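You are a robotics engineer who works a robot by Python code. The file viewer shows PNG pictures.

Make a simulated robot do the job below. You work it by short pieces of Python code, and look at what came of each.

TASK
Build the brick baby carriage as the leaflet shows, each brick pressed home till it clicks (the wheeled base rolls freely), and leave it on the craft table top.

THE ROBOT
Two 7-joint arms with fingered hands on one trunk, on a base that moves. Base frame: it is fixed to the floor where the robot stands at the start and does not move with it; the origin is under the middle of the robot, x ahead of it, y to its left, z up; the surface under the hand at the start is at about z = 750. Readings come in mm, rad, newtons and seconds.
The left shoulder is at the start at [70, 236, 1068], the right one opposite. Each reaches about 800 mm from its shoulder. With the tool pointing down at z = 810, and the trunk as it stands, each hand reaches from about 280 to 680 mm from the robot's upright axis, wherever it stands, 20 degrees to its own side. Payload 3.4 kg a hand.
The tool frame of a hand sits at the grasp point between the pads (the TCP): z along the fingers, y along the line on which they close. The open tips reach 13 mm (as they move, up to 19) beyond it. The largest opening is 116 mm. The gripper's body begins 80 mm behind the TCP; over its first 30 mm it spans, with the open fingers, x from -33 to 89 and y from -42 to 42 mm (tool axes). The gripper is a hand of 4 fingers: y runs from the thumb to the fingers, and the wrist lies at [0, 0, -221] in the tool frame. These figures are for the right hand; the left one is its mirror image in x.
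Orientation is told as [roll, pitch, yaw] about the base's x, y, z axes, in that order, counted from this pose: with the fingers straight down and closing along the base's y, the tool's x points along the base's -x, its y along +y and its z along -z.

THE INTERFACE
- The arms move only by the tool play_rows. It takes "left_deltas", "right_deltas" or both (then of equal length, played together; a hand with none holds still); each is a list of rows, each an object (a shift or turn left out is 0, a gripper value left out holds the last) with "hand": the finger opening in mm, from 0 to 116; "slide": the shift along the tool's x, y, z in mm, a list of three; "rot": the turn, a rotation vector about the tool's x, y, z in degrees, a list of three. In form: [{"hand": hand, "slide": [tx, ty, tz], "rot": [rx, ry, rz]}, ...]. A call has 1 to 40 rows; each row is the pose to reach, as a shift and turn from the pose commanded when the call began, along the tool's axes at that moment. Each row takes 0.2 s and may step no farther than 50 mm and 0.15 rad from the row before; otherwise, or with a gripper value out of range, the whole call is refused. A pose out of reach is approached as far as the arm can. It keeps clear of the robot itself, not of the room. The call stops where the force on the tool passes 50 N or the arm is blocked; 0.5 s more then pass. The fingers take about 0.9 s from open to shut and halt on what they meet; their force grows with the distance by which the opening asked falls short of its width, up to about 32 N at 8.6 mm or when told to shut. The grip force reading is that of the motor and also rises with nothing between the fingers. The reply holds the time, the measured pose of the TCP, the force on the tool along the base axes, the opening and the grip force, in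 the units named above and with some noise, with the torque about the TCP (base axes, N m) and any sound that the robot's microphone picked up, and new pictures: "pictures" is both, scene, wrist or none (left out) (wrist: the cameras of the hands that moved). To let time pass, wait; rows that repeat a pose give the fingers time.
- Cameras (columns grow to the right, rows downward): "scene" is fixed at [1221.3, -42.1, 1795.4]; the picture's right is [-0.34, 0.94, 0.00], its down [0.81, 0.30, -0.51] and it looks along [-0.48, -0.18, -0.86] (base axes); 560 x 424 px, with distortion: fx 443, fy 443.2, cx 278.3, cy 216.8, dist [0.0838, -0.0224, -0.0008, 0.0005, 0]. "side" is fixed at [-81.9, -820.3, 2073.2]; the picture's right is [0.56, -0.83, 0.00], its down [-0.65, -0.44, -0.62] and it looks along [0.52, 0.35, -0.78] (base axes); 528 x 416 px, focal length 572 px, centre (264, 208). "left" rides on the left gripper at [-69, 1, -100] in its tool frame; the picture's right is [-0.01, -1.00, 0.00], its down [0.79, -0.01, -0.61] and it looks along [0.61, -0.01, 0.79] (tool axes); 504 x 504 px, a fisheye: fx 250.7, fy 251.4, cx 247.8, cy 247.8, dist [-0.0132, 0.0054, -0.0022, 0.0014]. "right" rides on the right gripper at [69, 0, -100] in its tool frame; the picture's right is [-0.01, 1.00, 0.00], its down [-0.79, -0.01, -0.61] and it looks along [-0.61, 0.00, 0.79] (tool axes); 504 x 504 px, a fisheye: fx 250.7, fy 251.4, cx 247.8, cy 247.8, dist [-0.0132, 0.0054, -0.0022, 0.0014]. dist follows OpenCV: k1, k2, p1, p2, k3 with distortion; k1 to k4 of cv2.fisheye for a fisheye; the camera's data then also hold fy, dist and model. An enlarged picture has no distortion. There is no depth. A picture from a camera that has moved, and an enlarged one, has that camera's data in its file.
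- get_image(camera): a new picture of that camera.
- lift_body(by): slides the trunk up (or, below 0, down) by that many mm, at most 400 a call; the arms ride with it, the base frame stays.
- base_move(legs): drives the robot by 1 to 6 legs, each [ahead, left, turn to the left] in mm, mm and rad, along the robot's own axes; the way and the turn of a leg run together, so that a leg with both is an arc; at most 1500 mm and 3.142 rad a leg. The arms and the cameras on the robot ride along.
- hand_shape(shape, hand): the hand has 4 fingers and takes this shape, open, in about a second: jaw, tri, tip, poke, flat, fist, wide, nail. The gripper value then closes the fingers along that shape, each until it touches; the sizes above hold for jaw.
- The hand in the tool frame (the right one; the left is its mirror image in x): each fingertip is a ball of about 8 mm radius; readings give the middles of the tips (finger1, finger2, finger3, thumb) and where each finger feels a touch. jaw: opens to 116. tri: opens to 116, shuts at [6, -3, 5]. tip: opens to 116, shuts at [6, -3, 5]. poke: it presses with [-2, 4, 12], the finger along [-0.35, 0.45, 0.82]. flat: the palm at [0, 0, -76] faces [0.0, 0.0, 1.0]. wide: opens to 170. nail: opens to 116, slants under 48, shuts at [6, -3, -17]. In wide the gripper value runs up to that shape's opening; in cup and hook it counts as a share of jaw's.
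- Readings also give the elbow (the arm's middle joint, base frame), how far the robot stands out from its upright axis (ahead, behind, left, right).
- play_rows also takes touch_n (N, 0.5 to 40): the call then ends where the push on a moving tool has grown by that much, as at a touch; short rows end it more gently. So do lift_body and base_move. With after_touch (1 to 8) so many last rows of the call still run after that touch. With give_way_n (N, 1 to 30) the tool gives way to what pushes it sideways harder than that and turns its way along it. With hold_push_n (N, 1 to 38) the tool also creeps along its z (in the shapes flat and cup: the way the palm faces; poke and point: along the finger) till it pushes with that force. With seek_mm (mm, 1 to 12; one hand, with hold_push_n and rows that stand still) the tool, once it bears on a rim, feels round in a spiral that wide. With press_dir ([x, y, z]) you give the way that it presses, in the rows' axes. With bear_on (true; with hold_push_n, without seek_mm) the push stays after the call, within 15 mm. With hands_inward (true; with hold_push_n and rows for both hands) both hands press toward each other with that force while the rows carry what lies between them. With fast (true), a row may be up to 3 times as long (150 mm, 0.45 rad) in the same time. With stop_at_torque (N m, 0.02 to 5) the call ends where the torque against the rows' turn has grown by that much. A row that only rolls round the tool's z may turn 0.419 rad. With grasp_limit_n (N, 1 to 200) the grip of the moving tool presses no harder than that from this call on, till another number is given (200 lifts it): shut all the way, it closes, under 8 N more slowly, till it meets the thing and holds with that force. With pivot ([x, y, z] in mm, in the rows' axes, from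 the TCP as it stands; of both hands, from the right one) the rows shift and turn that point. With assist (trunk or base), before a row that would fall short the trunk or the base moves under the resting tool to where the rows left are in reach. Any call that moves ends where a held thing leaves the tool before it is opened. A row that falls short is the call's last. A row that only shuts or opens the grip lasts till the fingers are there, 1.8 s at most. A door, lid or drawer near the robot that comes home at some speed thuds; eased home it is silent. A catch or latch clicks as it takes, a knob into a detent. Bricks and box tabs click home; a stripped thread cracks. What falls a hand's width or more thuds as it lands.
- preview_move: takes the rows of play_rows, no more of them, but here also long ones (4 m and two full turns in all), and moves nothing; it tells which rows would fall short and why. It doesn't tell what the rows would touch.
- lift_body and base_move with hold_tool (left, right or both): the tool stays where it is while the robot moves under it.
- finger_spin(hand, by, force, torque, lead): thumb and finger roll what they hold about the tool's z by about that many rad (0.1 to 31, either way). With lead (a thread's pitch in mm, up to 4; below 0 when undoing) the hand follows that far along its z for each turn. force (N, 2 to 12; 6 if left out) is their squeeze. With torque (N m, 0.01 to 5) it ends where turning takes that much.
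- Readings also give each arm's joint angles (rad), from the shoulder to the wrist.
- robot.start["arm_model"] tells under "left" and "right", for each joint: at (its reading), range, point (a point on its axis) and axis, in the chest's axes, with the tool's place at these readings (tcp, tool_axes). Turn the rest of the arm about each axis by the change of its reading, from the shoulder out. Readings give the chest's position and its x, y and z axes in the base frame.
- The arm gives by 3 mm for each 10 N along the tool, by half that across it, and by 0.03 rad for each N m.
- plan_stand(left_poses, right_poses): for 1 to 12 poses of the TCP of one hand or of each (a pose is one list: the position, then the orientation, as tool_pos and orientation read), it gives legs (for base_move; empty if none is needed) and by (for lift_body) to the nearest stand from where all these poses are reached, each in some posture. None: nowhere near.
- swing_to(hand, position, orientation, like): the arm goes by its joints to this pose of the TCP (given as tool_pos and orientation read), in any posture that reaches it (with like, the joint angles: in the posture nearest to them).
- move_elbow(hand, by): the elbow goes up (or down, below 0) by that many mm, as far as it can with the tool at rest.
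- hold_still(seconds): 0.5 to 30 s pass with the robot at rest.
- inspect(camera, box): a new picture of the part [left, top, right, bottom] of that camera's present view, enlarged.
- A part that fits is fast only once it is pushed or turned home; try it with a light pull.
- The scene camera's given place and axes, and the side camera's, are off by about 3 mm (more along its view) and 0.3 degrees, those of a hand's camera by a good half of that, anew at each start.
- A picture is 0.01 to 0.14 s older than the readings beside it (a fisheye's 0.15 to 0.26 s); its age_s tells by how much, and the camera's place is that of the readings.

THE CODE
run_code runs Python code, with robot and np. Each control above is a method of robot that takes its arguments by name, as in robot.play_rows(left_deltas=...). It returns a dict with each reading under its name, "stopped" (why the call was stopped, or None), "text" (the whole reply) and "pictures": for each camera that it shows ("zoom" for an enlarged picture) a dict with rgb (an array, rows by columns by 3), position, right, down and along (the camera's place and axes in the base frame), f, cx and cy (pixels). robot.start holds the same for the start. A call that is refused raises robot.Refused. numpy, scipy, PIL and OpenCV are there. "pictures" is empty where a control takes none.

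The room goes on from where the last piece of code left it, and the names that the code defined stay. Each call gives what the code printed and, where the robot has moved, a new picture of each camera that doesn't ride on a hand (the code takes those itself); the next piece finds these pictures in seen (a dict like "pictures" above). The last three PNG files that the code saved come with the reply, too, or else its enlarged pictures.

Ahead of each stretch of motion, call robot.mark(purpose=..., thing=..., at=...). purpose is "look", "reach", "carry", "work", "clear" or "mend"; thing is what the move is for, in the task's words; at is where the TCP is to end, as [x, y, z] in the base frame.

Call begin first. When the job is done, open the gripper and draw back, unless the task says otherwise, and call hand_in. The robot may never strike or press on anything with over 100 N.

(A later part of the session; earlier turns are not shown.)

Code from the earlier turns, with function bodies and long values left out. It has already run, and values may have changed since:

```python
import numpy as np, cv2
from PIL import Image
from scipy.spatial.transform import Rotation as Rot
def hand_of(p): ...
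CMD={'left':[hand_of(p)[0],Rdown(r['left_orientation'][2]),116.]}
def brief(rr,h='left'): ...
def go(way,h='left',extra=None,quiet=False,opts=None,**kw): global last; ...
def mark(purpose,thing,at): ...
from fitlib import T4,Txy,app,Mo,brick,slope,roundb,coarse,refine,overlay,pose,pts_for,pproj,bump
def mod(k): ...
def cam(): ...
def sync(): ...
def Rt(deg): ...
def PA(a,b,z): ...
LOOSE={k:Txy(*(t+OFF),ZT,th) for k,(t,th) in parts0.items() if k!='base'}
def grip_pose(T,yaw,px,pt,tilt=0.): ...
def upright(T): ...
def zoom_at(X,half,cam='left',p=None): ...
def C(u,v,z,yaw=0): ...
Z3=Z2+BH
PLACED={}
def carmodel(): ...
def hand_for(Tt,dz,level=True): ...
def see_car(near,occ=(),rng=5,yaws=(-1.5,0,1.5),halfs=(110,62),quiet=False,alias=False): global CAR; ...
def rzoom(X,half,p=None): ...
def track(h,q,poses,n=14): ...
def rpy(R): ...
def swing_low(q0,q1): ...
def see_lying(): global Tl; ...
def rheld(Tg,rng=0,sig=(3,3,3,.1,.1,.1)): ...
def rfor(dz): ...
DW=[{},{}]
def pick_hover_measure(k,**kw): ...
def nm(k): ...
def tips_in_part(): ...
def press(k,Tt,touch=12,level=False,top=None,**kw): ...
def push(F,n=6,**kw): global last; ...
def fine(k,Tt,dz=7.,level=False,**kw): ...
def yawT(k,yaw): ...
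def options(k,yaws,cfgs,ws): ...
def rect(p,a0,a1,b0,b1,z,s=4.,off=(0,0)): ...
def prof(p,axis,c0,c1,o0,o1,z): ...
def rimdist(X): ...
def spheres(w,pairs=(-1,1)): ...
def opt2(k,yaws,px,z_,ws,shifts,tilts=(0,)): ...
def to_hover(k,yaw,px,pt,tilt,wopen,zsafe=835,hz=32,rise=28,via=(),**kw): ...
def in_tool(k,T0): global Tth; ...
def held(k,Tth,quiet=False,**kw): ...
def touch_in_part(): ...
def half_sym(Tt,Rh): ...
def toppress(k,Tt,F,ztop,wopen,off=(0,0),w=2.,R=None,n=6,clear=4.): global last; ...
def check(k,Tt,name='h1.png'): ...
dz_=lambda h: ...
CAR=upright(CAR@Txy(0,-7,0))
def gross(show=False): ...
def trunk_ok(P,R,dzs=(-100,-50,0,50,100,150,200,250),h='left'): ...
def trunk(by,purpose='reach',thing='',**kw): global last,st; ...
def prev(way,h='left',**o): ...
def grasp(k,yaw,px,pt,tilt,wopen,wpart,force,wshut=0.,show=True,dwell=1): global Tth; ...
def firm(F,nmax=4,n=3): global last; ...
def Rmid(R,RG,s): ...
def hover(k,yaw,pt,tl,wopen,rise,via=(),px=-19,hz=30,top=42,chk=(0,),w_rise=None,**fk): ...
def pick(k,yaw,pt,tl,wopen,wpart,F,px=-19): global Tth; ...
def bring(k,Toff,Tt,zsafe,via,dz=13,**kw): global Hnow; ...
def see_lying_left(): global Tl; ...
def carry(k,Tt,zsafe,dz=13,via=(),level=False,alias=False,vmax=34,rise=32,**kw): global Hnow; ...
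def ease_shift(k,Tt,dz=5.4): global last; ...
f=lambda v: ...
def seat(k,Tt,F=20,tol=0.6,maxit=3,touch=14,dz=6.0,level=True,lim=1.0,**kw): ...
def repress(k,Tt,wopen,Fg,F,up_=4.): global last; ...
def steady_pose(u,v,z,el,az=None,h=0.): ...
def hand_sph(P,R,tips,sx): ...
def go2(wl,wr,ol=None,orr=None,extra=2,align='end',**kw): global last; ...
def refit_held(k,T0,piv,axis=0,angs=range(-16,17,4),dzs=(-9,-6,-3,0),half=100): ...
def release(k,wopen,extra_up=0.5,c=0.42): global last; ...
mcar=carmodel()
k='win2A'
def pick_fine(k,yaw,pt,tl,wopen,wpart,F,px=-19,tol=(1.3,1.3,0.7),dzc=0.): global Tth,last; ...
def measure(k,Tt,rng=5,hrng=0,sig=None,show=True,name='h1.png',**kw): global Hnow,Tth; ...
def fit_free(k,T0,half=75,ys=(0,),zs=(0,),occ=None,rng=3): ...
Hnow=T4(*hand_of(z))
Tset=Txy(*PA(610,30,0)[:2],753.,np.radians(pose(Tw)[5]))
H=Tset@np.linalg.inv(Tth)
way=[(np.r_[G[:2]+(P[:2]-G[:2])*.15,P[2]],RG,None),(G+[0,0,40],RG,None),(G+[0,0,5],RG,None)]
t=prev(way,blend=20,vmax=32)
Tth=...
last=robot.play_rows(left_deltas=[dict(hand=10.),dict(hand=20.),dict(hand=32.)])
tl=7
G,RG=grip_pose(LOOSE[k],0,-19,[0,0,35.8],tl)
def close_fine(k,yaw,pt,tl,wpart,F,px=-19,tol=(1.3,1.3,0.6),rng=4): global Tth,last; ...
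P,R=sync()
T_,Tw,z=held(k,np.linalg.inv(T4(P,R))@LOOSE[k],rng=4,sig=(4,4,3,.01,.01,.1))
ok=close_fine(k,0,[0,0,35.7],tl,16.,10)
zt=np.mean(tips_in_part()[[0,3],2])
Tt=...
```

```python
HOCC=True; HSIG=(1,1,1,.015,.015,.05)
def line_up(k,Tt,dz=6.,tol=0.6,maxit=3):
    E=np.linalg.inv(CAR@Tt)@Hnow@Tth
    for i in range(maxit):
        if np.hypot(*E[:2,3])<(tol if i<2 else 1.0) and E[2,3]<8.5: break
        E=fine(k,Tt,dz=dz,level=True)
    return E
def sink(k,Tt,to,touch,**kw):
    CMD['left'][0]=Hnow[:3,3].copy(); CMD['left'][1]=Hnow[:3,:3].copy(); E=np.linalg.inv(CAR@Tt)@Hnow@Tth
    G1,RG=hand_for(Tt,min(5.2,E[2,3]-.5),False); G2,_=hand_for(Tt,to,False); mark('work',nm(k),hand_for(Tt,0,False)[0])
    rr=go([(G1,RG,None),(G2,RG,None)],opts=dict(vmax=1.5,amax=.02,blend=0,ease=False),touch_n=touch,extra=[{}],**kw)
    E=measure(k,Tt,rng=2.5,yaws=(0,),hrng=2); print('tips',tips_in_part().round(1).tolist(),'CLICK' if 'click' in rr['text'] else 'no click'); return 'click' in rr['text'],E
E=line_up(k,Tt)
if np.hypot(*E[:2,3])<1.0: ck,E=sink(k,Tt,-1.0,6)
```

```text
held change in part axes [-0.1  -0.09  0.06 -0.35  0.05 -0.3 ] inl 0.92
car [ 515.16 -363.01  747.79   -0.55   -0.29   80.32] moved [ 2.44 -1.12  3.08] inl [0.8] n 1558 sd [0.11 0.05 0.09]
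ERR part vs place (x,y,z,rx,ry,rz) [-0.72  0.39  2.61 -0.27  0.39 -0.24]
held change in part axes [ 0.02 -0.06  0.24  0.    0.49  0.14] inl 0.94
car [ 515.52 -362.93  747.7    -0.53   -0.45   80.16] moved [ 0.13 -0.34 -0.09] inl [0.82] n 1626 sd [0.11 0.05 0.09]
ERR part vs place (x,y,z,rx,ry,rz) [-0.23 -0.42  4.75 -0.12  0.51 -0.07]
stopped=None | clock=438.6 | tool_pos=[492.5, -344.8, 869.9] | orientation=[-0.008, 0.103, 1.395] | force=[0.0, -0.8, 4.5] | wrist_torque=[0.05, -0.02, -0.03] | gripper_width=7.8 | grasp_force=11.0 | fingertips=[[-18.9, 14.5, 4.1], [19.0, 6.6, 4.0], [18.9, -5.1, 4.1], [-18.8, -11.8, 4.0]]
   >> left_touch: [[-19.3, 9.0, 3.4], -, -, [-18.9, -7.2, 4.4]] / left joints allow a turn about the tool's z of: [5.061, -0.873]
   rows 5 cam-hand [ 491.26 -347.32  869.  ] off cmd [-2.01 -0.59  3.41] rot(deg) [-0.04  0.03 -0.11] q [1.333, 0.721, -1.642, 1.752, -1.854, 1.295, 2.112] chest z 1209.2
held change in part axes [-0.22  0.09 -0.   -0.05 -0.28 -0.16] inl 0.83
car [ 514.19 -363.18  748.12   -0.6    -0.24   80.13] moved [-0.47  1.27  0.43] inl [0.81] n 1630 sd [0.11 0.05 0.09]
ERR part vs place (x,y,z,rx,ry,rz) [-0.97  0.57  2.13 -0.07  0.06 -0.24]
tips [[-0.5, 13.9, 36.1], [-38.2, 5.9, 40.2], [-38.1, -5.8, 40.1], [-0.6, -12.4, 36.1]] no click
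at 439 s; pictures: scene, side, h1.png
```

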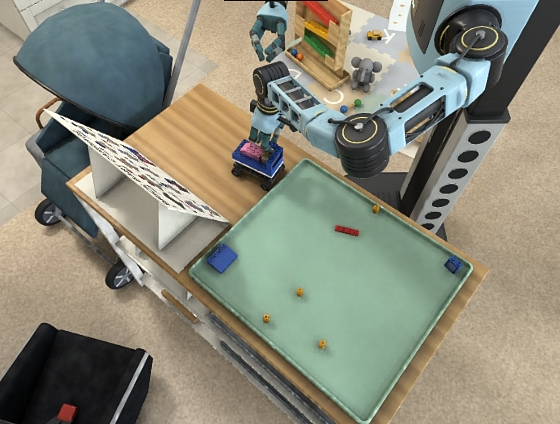

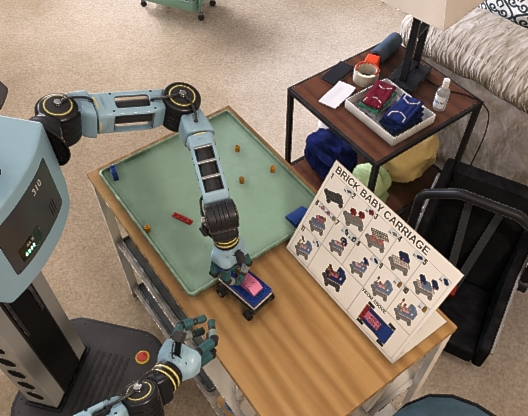

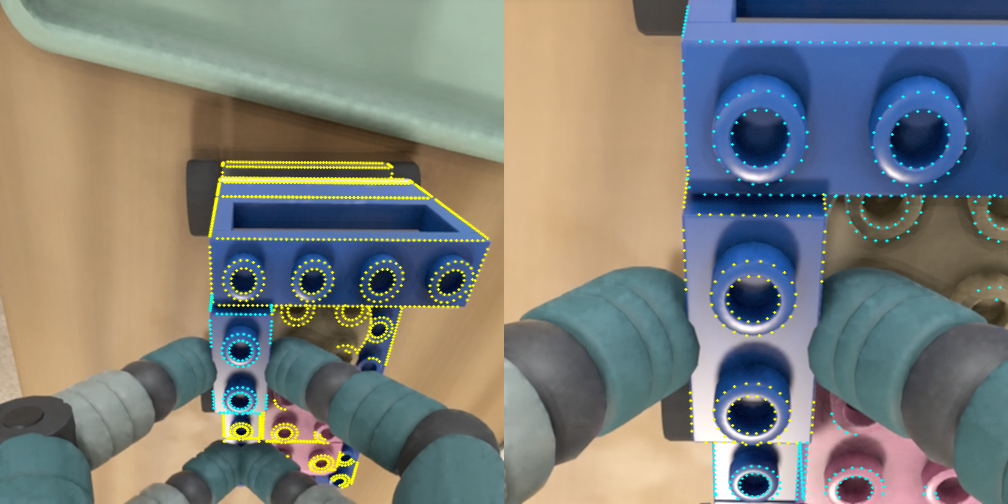

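```python
def nudge(k,Tt,down,lat=1.0,n=2):
    global last
    R=Hnow[:3,:3]; E=np.linalg.inv(CAR@Tt)@Hnow@Tth; d=(CAR@Tt)[:3,:3]@np.r_[-E[:2,3]*lat,0]
    f=lambda s:[float(x) for x in R.T@(d*min(1,s*2)+np.array([0,0,-down*s]))]
    last=robot.play_rows(left_deltas=[dict(slide=f((i+1)/n)) for i in range(n)]+[dict(slide=f(1))]*2); brief(last); ck='click' in last['text']
    E=measure(k,Tt,rng=2.5,yaws=(0,),hrng=2); print('tips',tips_in_part().round(1).tolist(),'CLICK' if ck else 'no click'); return ck,E
ck,E=nudge(k,Tt,3.6,lat=.8,n=3)
```

```text
stopped=None | clock=439.7 | tool_pos=[494.4, -343.3, 867.2] | orientation=[-0.006, 0.102, 1.395] | force=[0.1, 0.4, 6.8] | wrist_torque=[0.16, 0.0, 0.03] | gripper_width=7.9 | grasp_force=9.7 | fingertips=[[-19.0, 14.5, 3.1], [19.0, 6.6, 4.0], [18.9, -5.1, 4.1], [-18.8, -11.8, 4.0]]
   >> left_mean force: [0.49, 0.0, 7.56] / left_touch: [[-19.2, 8.9, 2.6], -, -, [-18.8, -7.0, 3.5]] / right_mean force: [0.09, -0.24, 0.35] / left joints allow a turn about the tool's z of: [5.061, -0.873]
held change in part axes [-0.17 -0.16  0.29 -0.14  0.26  0.15] inl 0.56
car [ 515.6  -359.71  746.97   -0.64   -0.41   80.26] moved [ 3.66 -0.79 -1.17] inl [0.47] n 1467 sd [0.15 0.08 0.12]
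ERR part vs place (x,y,z,rx,ry,rz) [-3.08 -0.2  -0.04 -0.11  0.46 -0.23]
tips [[-0.3, 13.9, 36.8], [-38.2, 6.1, 39.8], [-38.1, -5.6, 39.6], [-0.6, -12.4, 35.7]] no click
at 440 s; pictures: scene, side, h1.png
```

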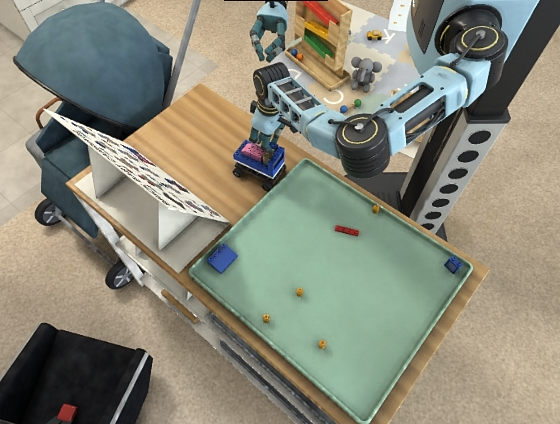

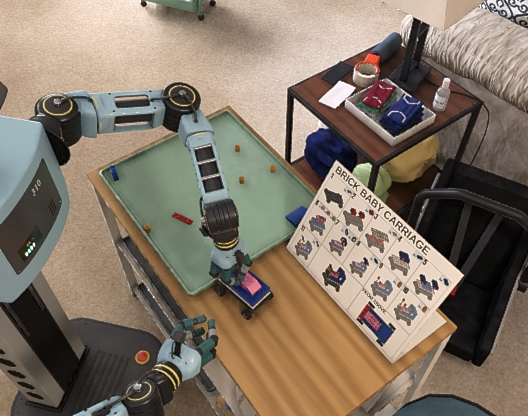

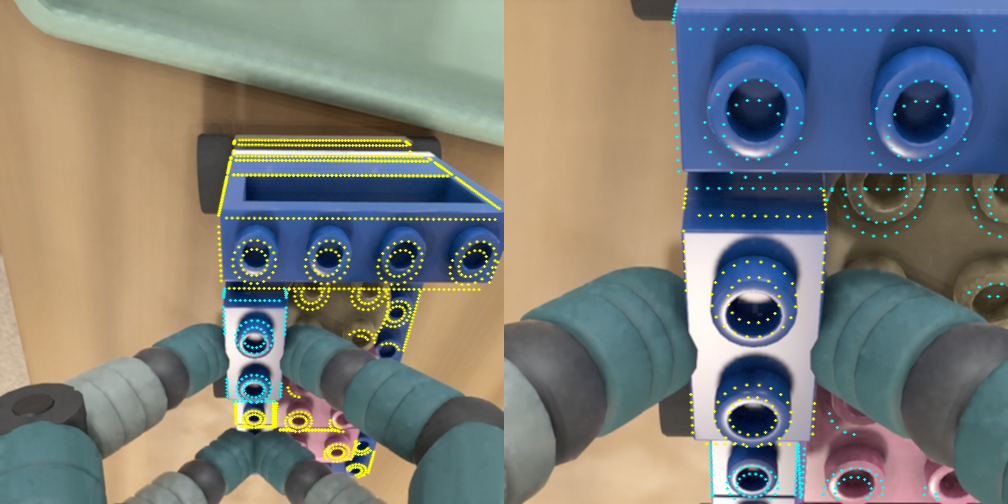

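```python
vs=see_car(app(CAR@Tt,[[0,0,6]]),occ=[(mod(k),Hnow@Tth)],rng=5,yaws=(0,))
res=[]
p=cam(); z=zoom_at(app(Hnow@Tth,mod(k).X[::9]),65,p=p)
for a in (-9,-6,-3,0):
    rv=np.array([0,np.radians(a),0]); piv=np.array([0,0,36.]); W=Hnow@Tth@T4(piv,Rot.from_rotvec(rv).as_matrix())@T4(-piv,np.eye(3))
    T1=coarse([z],mod(k),W,rng=1.5,step=.5,zs=(-1,0,1),occ=[(mcar,CAR)]); T2,inf=refine([z],mod(k),T1,Tp=T1,sig6=(2,2,2,.1,.1,.1),occ=[(mcar,CAR)]); res.append((inf['inl'],T2)); print(a,inf['inl'],pose(np.linalg.inv(CAR@Tt)@T2))
Tw=max(res,key=lambda t:t[0])[1]; Tth=np.linalg.inv(Hnow)@Tw; print(tips_in_part().round(1).tolist())
zr=rzoom(app(Tw,[[0,0,20]]),45); zs=zoom_at(app(Tw,[[0,0,10]]),28,cam='side')
Image.fromarray(np.hstack([overlay(vs[0],[(mcar,CAR),(mod(k),Tw)],s=1),overlay(z,[(mod(k),Tw)],s=1)])).save('h1.png'); Image.fromarray(np.hstack([zs['rgb'][:410],zr['rgb'][:410]])).save('h2.png')
```

```text
car [ 515.96 -358.59  746.84   -0.54   -0.25   80.2 ] moved [ 1.16 -0.16 -0.14] inl [0.82] n 1489 sd [0.11 0.05 0.08]
-9 0.85 [-1.16  0.11  0.15 -0.19 -6.28 -0.19]
-6 0.86 [-1.44  0.12 -0.03 -0.18 -6.04 -0.2 ]
-3 0.88 [-1.71  0.14 -0.2  -0.15 -5.81 -0.2 ]
0 0.88 [-2.43  0.14 -0.72 -0.16 -5.24 -0.21]
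[[0.9, 13.9, 37.3], [-36.5, 6.1, 44.3], [-36.4, -5.6, 44.1], [0.5, -12.4, 36.2]]
at 440 s; pictures: h1.png, h2.png
```

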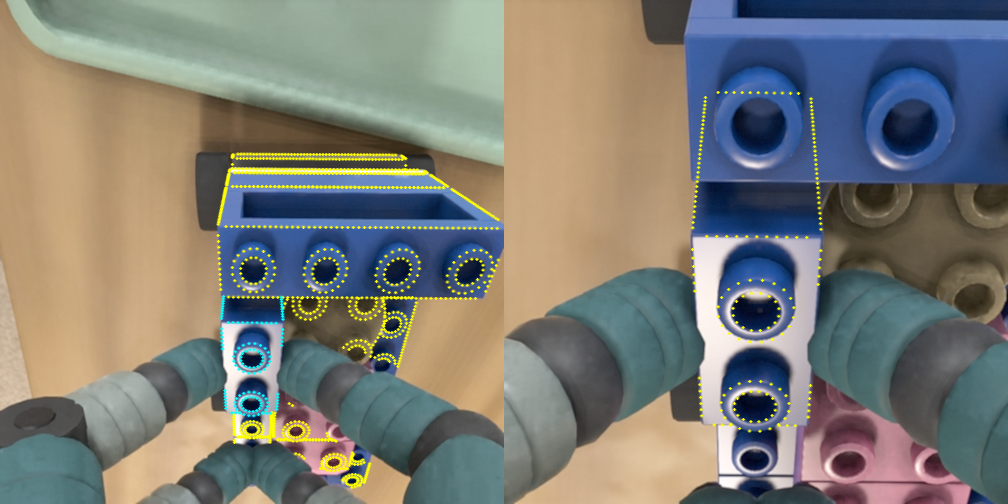

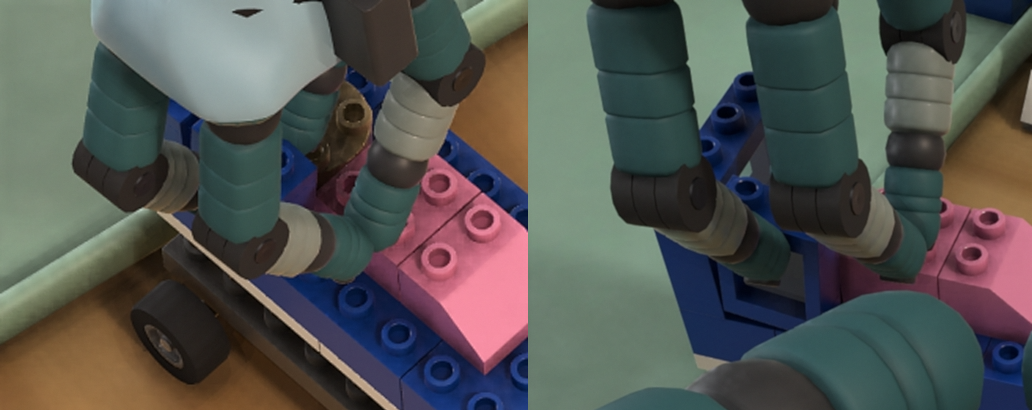

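```python
R=Hnow[:3,:3]; f=lambda h:[float(x) for x in R.T@np.array([0,0,-h])]
mark('work',nm(k),hand_for(Tt,0,False)[0])
rows=[dict(slide=f(3.0*s),rot=[0,7.*s,0]) for s in (.25,.5,.75,1,1,1)]
last=robot.play_rows(left_deltas=rows,pivot=[-19,0,4]); brief(last); ck='click' in last['text']
def refit_pair(k,Tt,angs=(-6,-3,0,3),axis=1,ph=36.):
    global Tth,Hnow
    p=cam(); Hnow=T4(*hand_of(p))
    vs=see_car(app(CAR@Tt,[[0,0,6]]),occ=[(mod(k),Hnow@Tth)],rng=7,yaws=(0,)); z=zoom_at(app(CAR@Tt,mod(k).X[::9]),65,p=p); res=[]
    for a in angs:
        rv=np.zeros(3); rv[axis]=np.radians(a); W=CAR@Tt@T4(np.array([0,0,abs(a)*.28]),Rot.from_rotvec(rv).as_matrix())
        T1=coarse([z],mod(k),W,rng=1.5,step=.5,zs=(-1,0,1),occ=[(mcar,CAR)]); T2,inf=refine([z],mod(k),T1,Tp=W,sig6=(1,1,1,.05,.05,.05),occ=[(mcar,CAR)]); res.append((inf['inl'],T2)); print(a,inf['inl'],pose(np.linalg.inv(CAR@Tt)@T2))
    Tw=max(res,key=lambda t:t[0])[1]; Tth=np.linalg.inv(Hnow)@Tw; print(tips_in_part().round(1).tolist())
    Image.fromarray(np.hstack([overlay(vs[0],[(mcar,CAR),(mod(k),Tw)],s=1),overlay(z,[(mod(k),Tw)],s=1)])).save('h1.png')
refit_pair(k,Tt); print(ck)
```

```text
stopped=None | clock=441.0 | tool_pos=[494.2, -344.7, 868.0] | orientation=[-0.009, 0.226, 1.393] | force=[-0.1, -0.3, 9.4] | wrist_torque=[0.18, -0.02, -0.02] | gripper_width=7.9 | grasp_force=10.1 | fingertips=[[-19.0, 14.5, 3.1], [19.0, 6.6, 4.0], [18.9, -5.1, 4.1], [-18.8, -11.8, 4.0]]
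   >> left_mean force: [0.62, -0.29, 9.36] / left_touch: [[-18.8, 9.2, 2.7], -, -, [-18.9, -7.6, 4.3]] / right_mean force: [0.14, -0.18, 0.04] / left joints allow a turn about the tool's z of: [5.236, -0.873] / heard: click
car [ 515.1  -362.7   746.85   -0.79   -0.21   80.26] moved [-4.19  0.16  0.03] inl [0.81] n 1552 sd [0.11 0.05 0.08]
-6 0.51 [-0.45 -0.1   1.23 -0.62 -8.65 -0.54]
-3 0.81 [ 0.02 -0.21 -0.09 -0.42  0.45 -0.16]
0 0.82 [-0.36 -0.24 -0.36 -0.46  0.68 -0.15]
3 0.79 [-0.22 -0.2  -0.16 -0.4   0.7  -0.15]
[[-0.4, 14.0, 35.2], [-37.7, 6.2, 42.4], [-37.7, -5.5, 42.1], [-0.9, -12.3, 34.0]]
True
at 441 s; pictures: scene, side, h1.png
```

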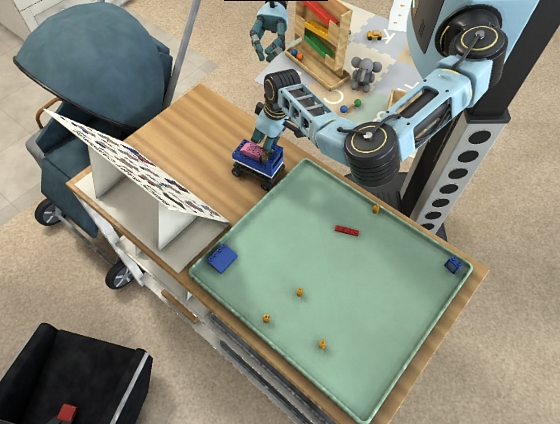

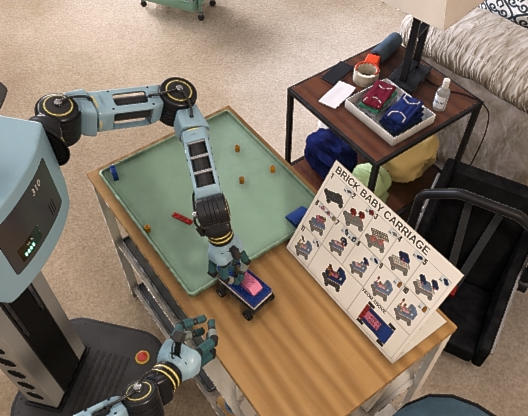

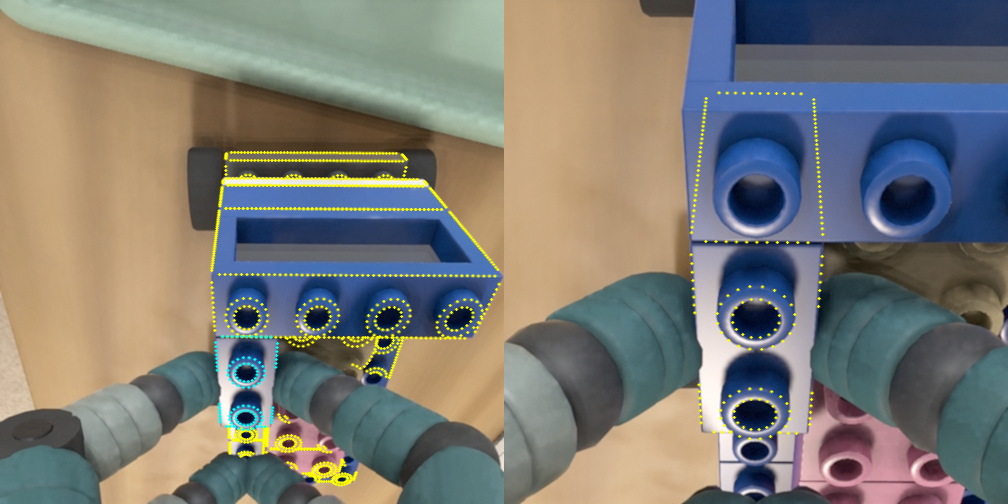

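```python
release(k,30.)
PLACED[k]=C(96,56,Z3); mcar=carmodel(); del LOOSE[k]
HOCC=False; HSIG=(2,2,2,.1,.1,.1)
k='win2B'; tl=7
hover(k,0,[1,0,35.5],tl,32.,30,via=[(PA(610,-40,895),.25,None),(PA(640,220,850),.7,None)],chk=(16,0),top=38,hz=26)
```

```text
released [-0.2, 0.3, -0.8] 30.3 None []
stopped=None | clock=446.8 | tool_pos=[617.3, 197.5, 826.0] | orientation=[-0.001, 0.121, 0.982] | force=[0.0, -0.1, -0.3] | wrist_torque=[-0.04, -0.01, 0.02] | gripper_width=31.9 | grasp_force=0.0 | fingertips=[[-18.5, 24.0, 4.5], [19.4, 24.3, 4.0], [18.7, -22.4, 6.1], [-19.2, -24.0, 4.0]]
   >> left_mean force: [0.23, 0.18, -0.26] / right_mean force: [-0.23, 0.11, 0.12] / left joints allow a turn about the tool's z of: [2.967, -5.585]
   rows 18 cam-hand [616.49 195.42 825.15] off cmd [-2.28 -0.03  2.75] rot(deg) [-0.04  0.13  0.08] q [0.653, 2.391, -2.171, 2.293, -1.386, 0.175, 0.028] chest z 1208.4
win2B [630.66 204.05 753.62   0.07   0.06  56.73] inl 0.9 sd [0.09 0.14 0.33] shift [ 2.28 -5.72  0.  ]
clear [(32.0, 19.4, 'rim'), (16, 23.1, 'rim'), (0, 26.6, 'rim')]
side car vs belief [ 2.79 -0.06 -0.21  0.15  0.33 -0.01] inl 0.86
scene car vs belief [ 1.12 -1.62 -0.24  0.15  0.15 -0.16] inl 0.84
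at 447 s; pictures: scene, side, h1.png
```

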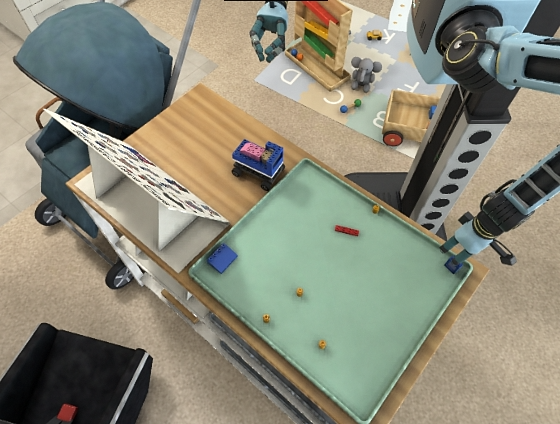

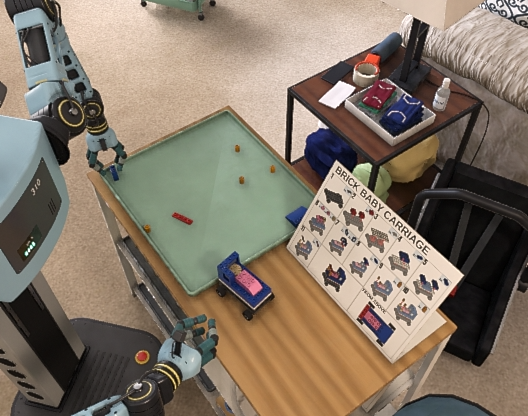

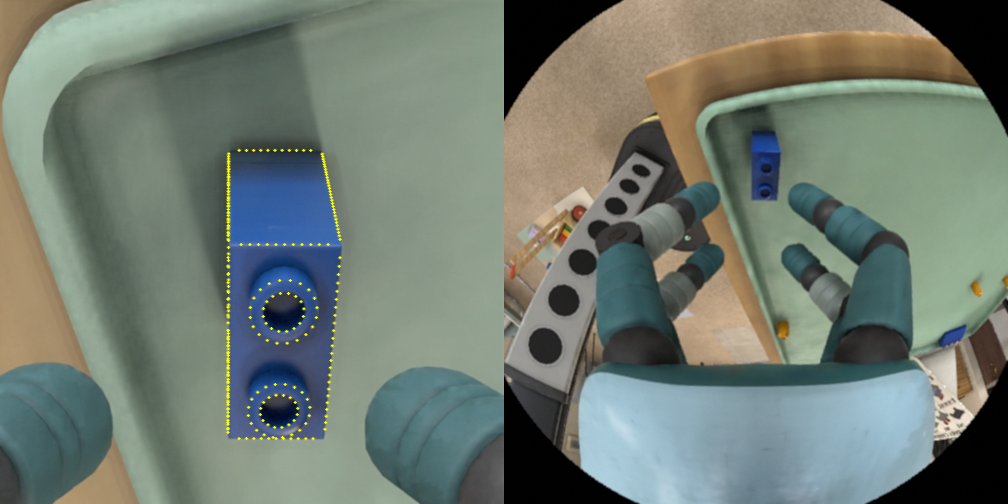

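```python
pt=[1.5,0,35.3]
G,RG=grip_pose(LOOSE[k],0,-19,pt,tl); mark('reach',nm(k),G)
go([(G+[0,0,17],RG,32.),(G,RG,32.)],extra=DW,opts=dict(vmax=12,blend=5),quiet=True)
ok=close_fine(k,0,pt,tl,16.,10)
tp=tips_in_part(); zt=np.mean(tp[[0,3],2]); print(ok,zt)
```

```text
held change in part axes [-0.2   0.6   0.66 -0.1   0.08 -0.15] inl 0.95
off [ 1.82 -1.36  1.25]
grip 10.2 8.5 [[-18.8, 13.0, 3.9], [19.3, 6.5, 5.0], [19.2, -5.1, 4.8], [-18.0, -14.2, 4.0]] 450.9
held change in part axes [-3.31  0.51 -0.33  0.74 -0.38  0.29] inl 0.9
[ -19.97   -0.75   39.61 -179.13    6.95  179.99] [[3.2, 14.3, 35.4], [-34.8, 7.8, 39.0], [-34.7, -3.7, 39.4], [2.4, -12.9, 35.8]] [[3.6, 9.1, 37.0], None, None, [3.8, -6.9, 35.2]]
True 35.582375361972296
at 451 s; pictures: scene, side, h0.png
```

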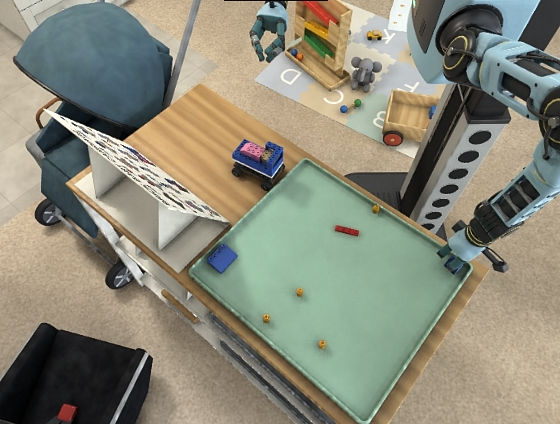

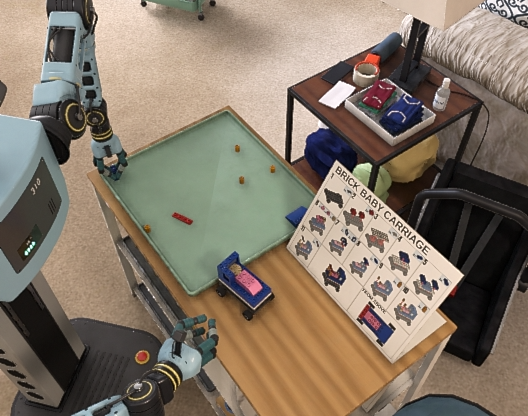

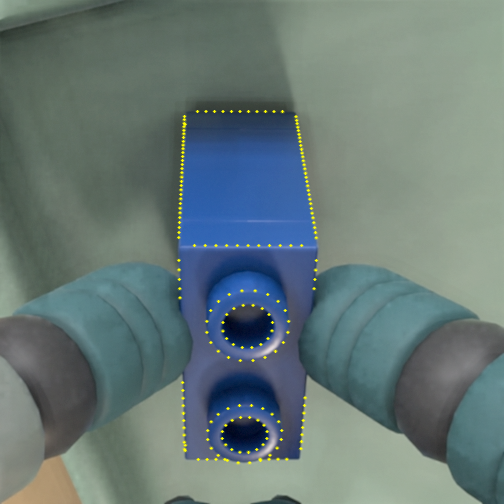

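```python
Tt=half_sym(C(96,8,Z3),Rt(100)); Trel=np.linalg.inv(C(96,8,Z3))@Tt
E=bring(k,C(90,3,Z3)@Trel,Tt,885,[(PA(635,230,835),.3),(PA(640,-30,920),.85)],vmax=32,rise=24)
if E is not None:
    HOCC=True; HSIG=(1,1,1,.015,.015,.05)
    E=line_up(k,Tt,dz=6.5)
```

```text
stopped=None | clock=456.3 | tool_pos=[546.6, -355.7, 880.8] | orientation=[-0.032, 0.121, 1.398] | force=[-0.2, 0.1, -0.2] | wrist_torque=[0.02, -0.01, -0.01] | gripper_width=8.7 | grasp_force=9.8 | fingertips=[[-19.2, 13.1, 4.0], [19.3, 6.5, 5.0], [19.2, -5.1, 4.8], [-19.1, -13.1, 4.4]]
   >> left_mean force: [0.01, -0.38, -0.33] / left_touch: [[-19.5, 8.0, 4.2], -, -, [-18.6, -7.6, 3.7]] / right_mean force: [0.04, 0.34, 0.15] / left joints allow a turn about the tool's z of: [4.887, -1.571]
   rows 24 cam-hand [ 546.81 -359.01  880.24] off cmd [ 4.52 -2.28  1.46] rot(deg) [-0.24  0.01  0.03] q [0.96, 0.738, -1.11, 1.693, -2.072, 1.534, 1.878] chest z 1208.6
held change in part axes [-0.08  0.25 -1.   -0.54 -0.61  0.17] inl 0.89
car [ 516.6  -363.15  747.76   -0.84   -0.18   80.02] moved [-0.19 -1.57  0.89] inl [0.79] n 1881 sd [0.11 0.06 0.08]
ERR part vs place (x,y,z,rx,ry,rz) [-1.47 -3.03 12.44 -0.51 -0.41  0.45]
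vs place [-7.47 -8.03 12.44 -0.51 -0.41  0.45]
held change in part axes [-0.1  -0.08  0.41 -0.1   0.62 -0.44] inl 0.89
car [ 516.26 -361.28  747.39   -0.84   -0.26   80.04] moved [ 1.77  0.66 -0.36] inl [0.79] n 1576 sd [0.12 0.05 0.09]
ERR part vs place (x,y,z,rx,ry,rz) [ 0.05 -0.63  7.5  -0.17  0.45 -0.41]
held change in part axes [-0.16 -0.02 -0.15 -0.05  0.13 -0.06] inl 0.89
car [ 515.34 -361.11  748.17   -0.72   -0.51   80.22] moved [0.02 0.93 0.79] inl [0.8] n 1623 sd [0.11 0.05 0.09]
ERR part vs place (x,y,z,rx,ry,rz) [-0.19  0.19  6.98 -0.08  0.33 -0.27]
at 458 s; pictures: scene, side, h1.png
```

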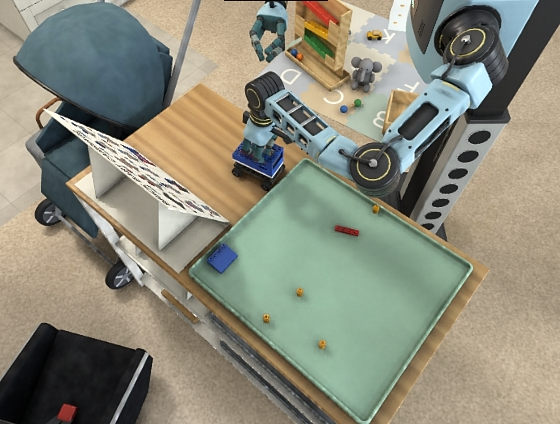

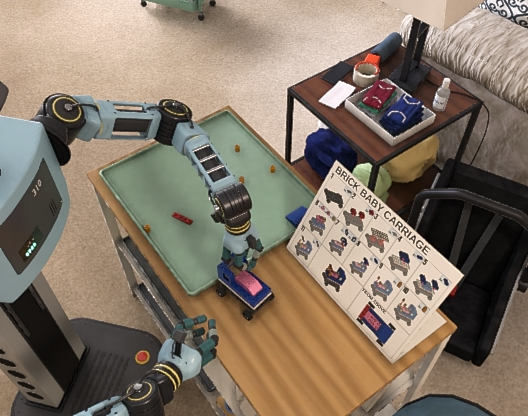

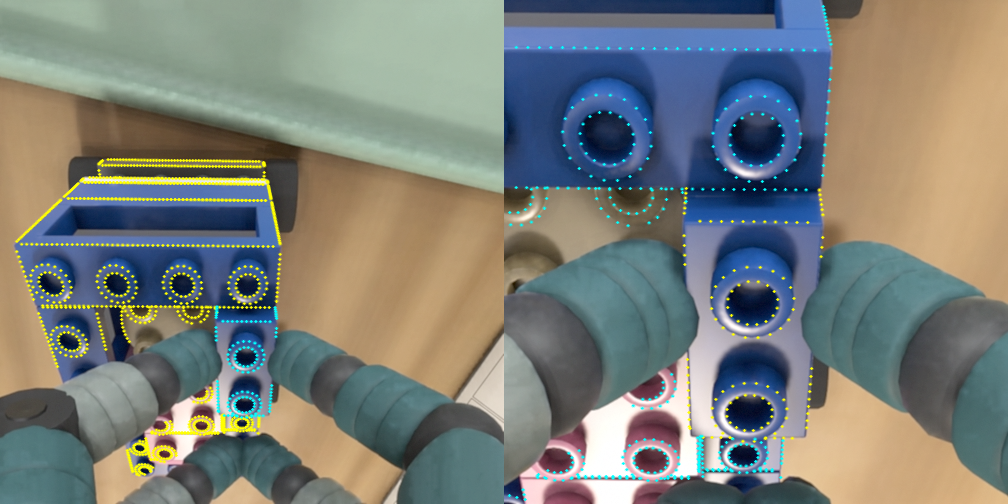

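```python
ck,E=sink(k,Tt,-2.0,8)
if not ck and E[2,3]<3.0 and np.mean(tips_in_part()[[0,3],2])>34.2:
    ck,E=nudge(k,Tt,max(1.5,(9.5-last['left_force'][2])*.45+E[2,3]*.8),lat=0,n=3)
```

```text
stopped=stopped in row 8 (left hand): the force on the tool changed by as much as was asked; the commanded pose now lies on the row's line, as far along as the tool got | clock=460.7 | tool_pos=[540.7, -346.0, 871.7] | orientation=[-0.018, 0.115, 1.401] | force=[0.4, -0.3, 3.3] | wrist_torque=[0.09, -0.02, -0.01] | gripper_width=9.4 | grasp_force=9.5 | fingertips=[[-18.6, 11.6, 3.4], [19.3, 6.5, 5.0], [19.2, -5.1, 4.8], [-18.3, -13.5, 2.8]]
   >> left_touch: [[-19.0, 6.6, 2.0], -, -, [-19.1, -8.5, 3.4]] / left joints allow a turn about the tool's z of: [4.887, -1.571] / stopped in row 8 (left hand): the force on the tool changed by as much as was asked; the commanded pose now lies on the row's line, as far along as the tool got
   rows 8 cam-hand [ 540.84 -349.11  869.56] off cmd [ 1.24 -0.45  3.64] rot(deg) [ 0.03  0.08 -0.21] q [0.932, 0.754, -1.114, 1.721, -2.073, 1.518, 1.894] chest z 1208.5
held change in part axes [-0.41 -0.63  0.6   0.59  0.26  0.55] inl 0.88
car [ 516.7  -359.86  747.19   -0.74   -0.15   80.08] moved [ 1.45 -1.12 -1.01] inl [0.78] n 1570 sd [0.11 0.06 0.09]
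ERR part vs place (x,y,z,rx,ry,rz) [-2.5  -0.79  3.42  0.62  0.21  0.48]
tips [[3.6, 13.3, 36.1], [-34.3, 8.4, 38.9], [-34.2, -3.2, 39.2], [3.2, -11.8, 37.1]] no click
at 461 s; pictures: scene, side, h1.png
```

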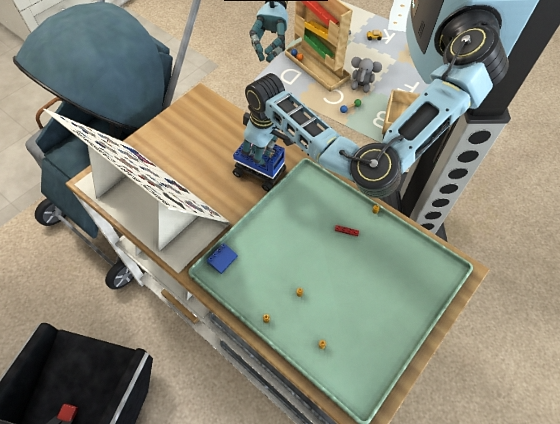

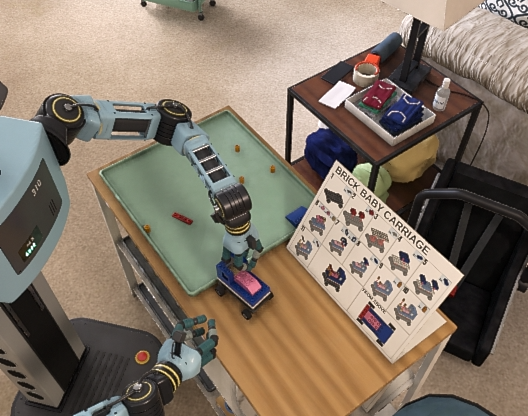

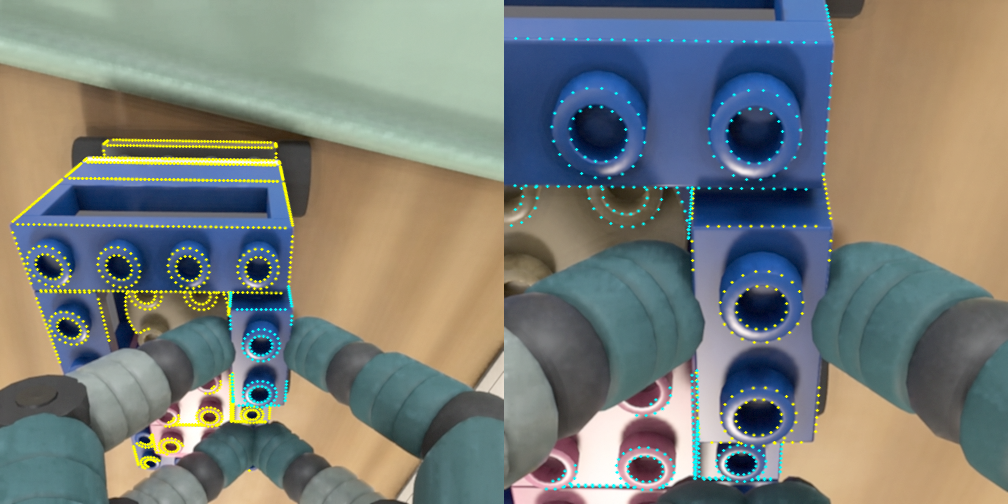

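```python
def side_check(k,Tt,c='scene',half=30):
    v=zoom_at(app(CAR@Tt,[[0,0,10]]),half,cam=c); v2=zoom_at(app(CAR,[[0,0,60]]),48,cam=c); Tw=Hnow@Tth
    T1=coarse([v2],mcar,upright(CAR),rng=8,yaws=(0,),occ=[(mod(k),Tw)]); Tc,inf=refine([v2,v],mcar,T1,Tp=upright(CAR),sig6=(50,50,.5,.003,.003,1),occ=[(mod(k),T1@np.linalg.inv(CAR)@Tw)])
    W=Tc@np.linalg.inv(CAR)@Tw
    T2,i2=refine([v],mod(k),W,Tp=W,sig6=(3,.3,2,.01,.1,.01),occ=[(mcar,Tc)]); print(c,'part vs place',pose(np.linalg.inv(Tc@Tt)@T2),inf['inl'],i2['inl'],i2['sd'])
    Image.fromarray(np.hstack([v['rgb'],overlay(v,[(mcar,Tc),(mod(k),T2)],s=1)])).save('h2.png')
side_check(k,Tt)
```

```text
scene part vs place [-2.62  0.72  2.19  0.9  -0.1   0.74] 0.84 0.97 [0.71 0.26 1.06 0.3  0.45 0.42]
at 461 s; pictures: h2.png
```

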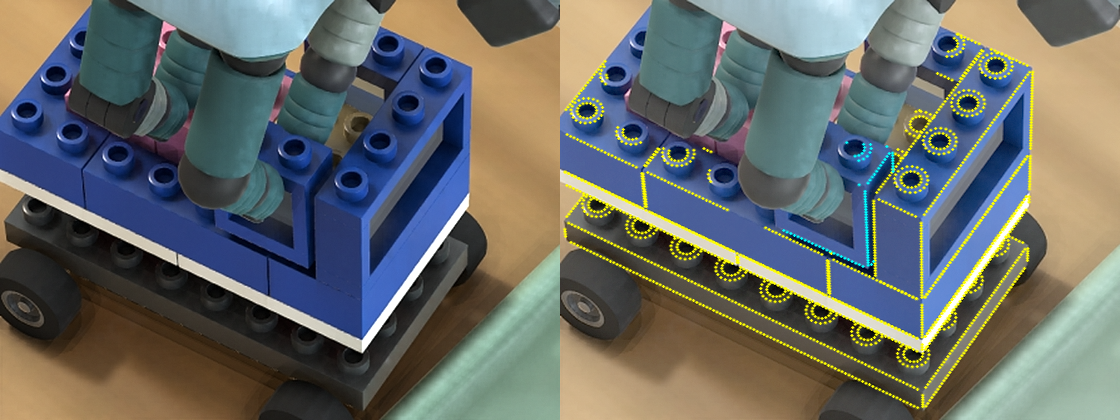

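```python
Tb=C(95.6,8,Z3)@Trel
E=ease_shift(k,Tb,dz=5.6)
E=line_up(k,Tb,dz=5.2,tol=0.55,maxit=2)
print(pose(np.linalg.inv(CAR@Tt)@Hnow@Tth),last['left_force'])
```

```text
[0.2, 0.1, 0.0]
held change in part axes [ 0.04 -0.14 -0.57 -0.29  0.06  0.02] inl 0.88
car [ 517.22 -358.4   747.74   -0.85   -0.23   79.98] moved [ 1.53 -0.26  0.54] inl [0.81] n 1617 sd [0.11 0.05 0.09]
ERR part vs place (x,y,z,rx,ry,rz) [-0.45 -0.97  4.65  0.37  0.37  0.54]
held change in part axes [-0.06 -0.06  0.35 -0.14  0.43 -0.58] inl 0.91
car [ 515.85 -358.58  747.38   -1.01   -0.36   79.77] moved [-0.42  1.32 -0.34] inl [0.81] n 1567 sd [0.12 0.05 0.09]
ERR part vs place (x,y,z,rx,ry,rz) [ 0.29  0.02  5.34 -0.05  0.66 -0.3 ]
[-0.11  0.02  5.34 -0.05  0.66 -0.3 ] [0.2, 0.0, -0.6]
at 462 s; pictures: scene, side, h1.png
```

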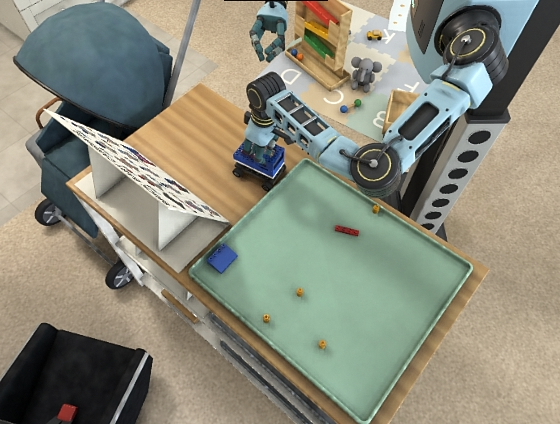

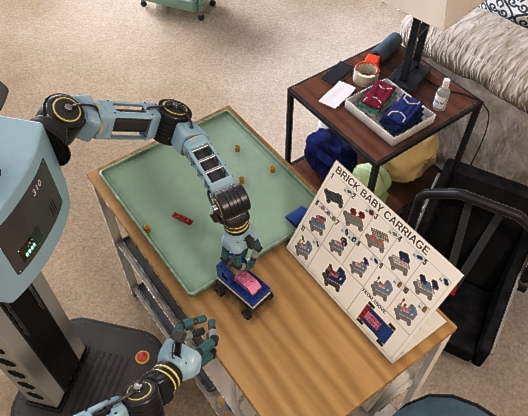

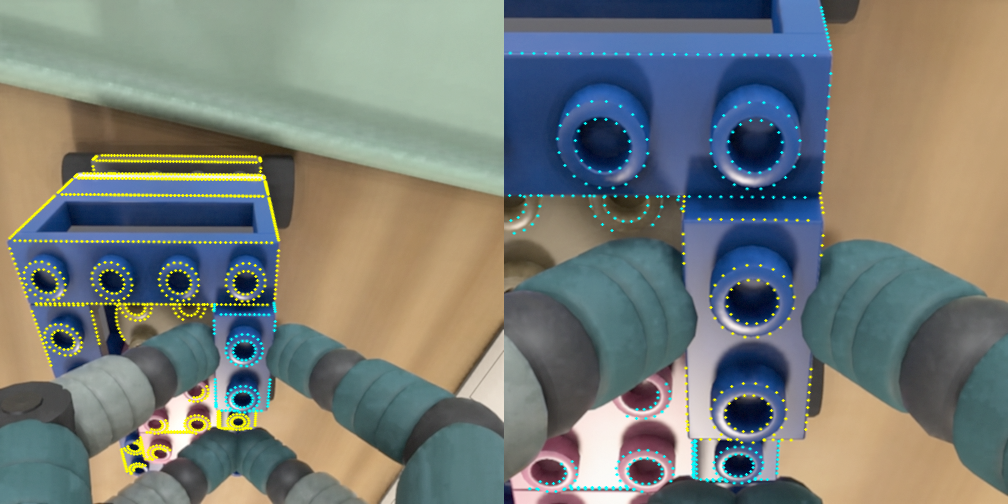

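```python
mark('work',nm(k),hand_for(Tt,0,False)[0])
ck,E=nudge(k,Tt,4.0,lat=0,n=3)
if not ck and E[2,3]<2.9 and np.mean(tips_in_part()[[0,3],2])>34.2:
    ck,E=nudge(k,Tt,max(1.5,(9.5-last['left_force'][2])*.42+E[2,3]*.9),lat=0,n=3)
```

```text
stopped=None | clock=463.4 | tool_pos=[538.6, -344.3, 871.6] | orientation=[-0.026, 0.111, 1.39] | force=[0.0, 0.6, 0.6] | wrist_torque=[0.01, -0.01, 0.04] | gripper_width=9.3 | grasp_force=10.0 | fingertips=[[-18.6, 11.6, 3.4], [19.3, 6.5, 5.0], [19.2, -5.1, 4.8], [-19.5, -13.9, 4.4]]
   >> left_mean force: [0.22, -0.04, 0.82] / left_touch: [[-18.8, 7.2, 2.6], -, -, [-18.9, -9.1, 3.8]] / right_mean force: [0.22, -0.37, 0.03] / left joints allow a turn about the tool's z of: [4.887, -1.571]
held change in part axes [-0.14 -0.01  0.2  -0.13  0.35  0.61] inl 0.93
car [ 516.98 -358.67  746.02   -0.88   -0.19   79.98] moved [ 0.11 -1.1  -1.37] inl [0.81] n 1533 sd [0.12 0.05 0.09]
ERR part vs place (x,y,z,rx,ry,rz) [-0.23  0.6   3.36 -0.33  0.86  0.12]
tips [[3.2, 13.2, 36.3], [-34.7, 8.3, 38.5], [-34.6, -3.3, 38.7], [3.9, -12.3, 35.3]] no click
at 463 s; pictures: scene, side, h1.png
```

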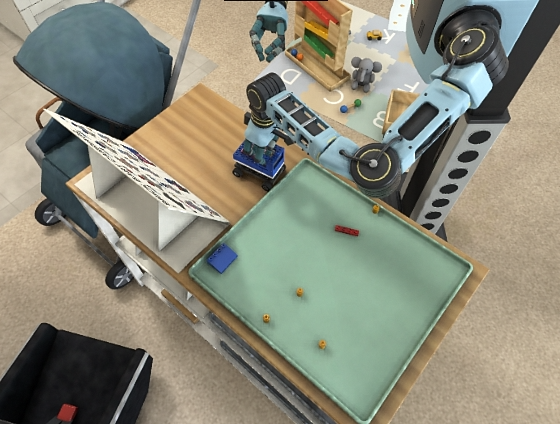

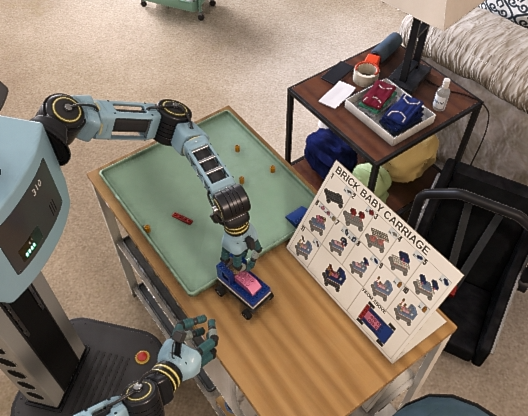

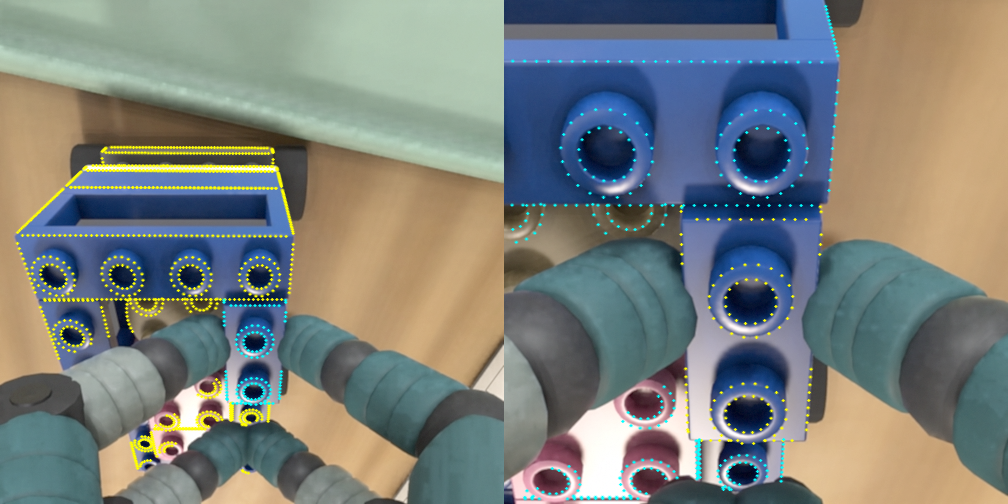

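```python
ck,E=nudge(k,Tt,6.3,lat=0.6,n=4)
```

```text
stopped=None | clock=464.7 | tool_pos=[538.9, -343.7, 867.4] | orientation=[-0.026, 0.111, 1.39] | force=[1.1, -0.4, 6.6] | wrist_torque=[0.11, -0.05, -0.02] | gripper_width=9.4 | grasp_force=9.9 | fingertips=[[-18.6, 11.6, 3.4], [19.3, 6.5, 5.0], [19.2, -5.1, 4.8], [-19.2, -14.2, 2.6]]
   >> left_mean force: [0.96, -0.22, 5.98] / left_touch: [[-18.3, 6.8, 2.3], -, -, [-19.2, -10.1, 3.7]] / right_mean force: [-0.28, -0.47, -0.1] / left joints allow a turn about the tool's z of: [4.887, -1.571]
held change in part axes [-0.21 -0.18  0.81 -0.3   0.24 -0.  ] inl 0.82
car [ 515.21 -360.06  748.16   -0.7    -0.15   80.04] moved [-1.67  1.46  2.17] inl [0.88] n 1470 sd [0.11 0.05 0.09]
ERR part vs place (x,y,z,rx,ry,rz) [-0.47  0.72  0.11 -0.78  1.04 -0.03]
tips [[3.3, 13.2, 35.6], [-34.6, 8.2, 37.6], [-34.6, -3.4, 37.8], [3.8, -12.6, 36.3]] no click
at 465 s; pictures: scene, side, h1.png
```

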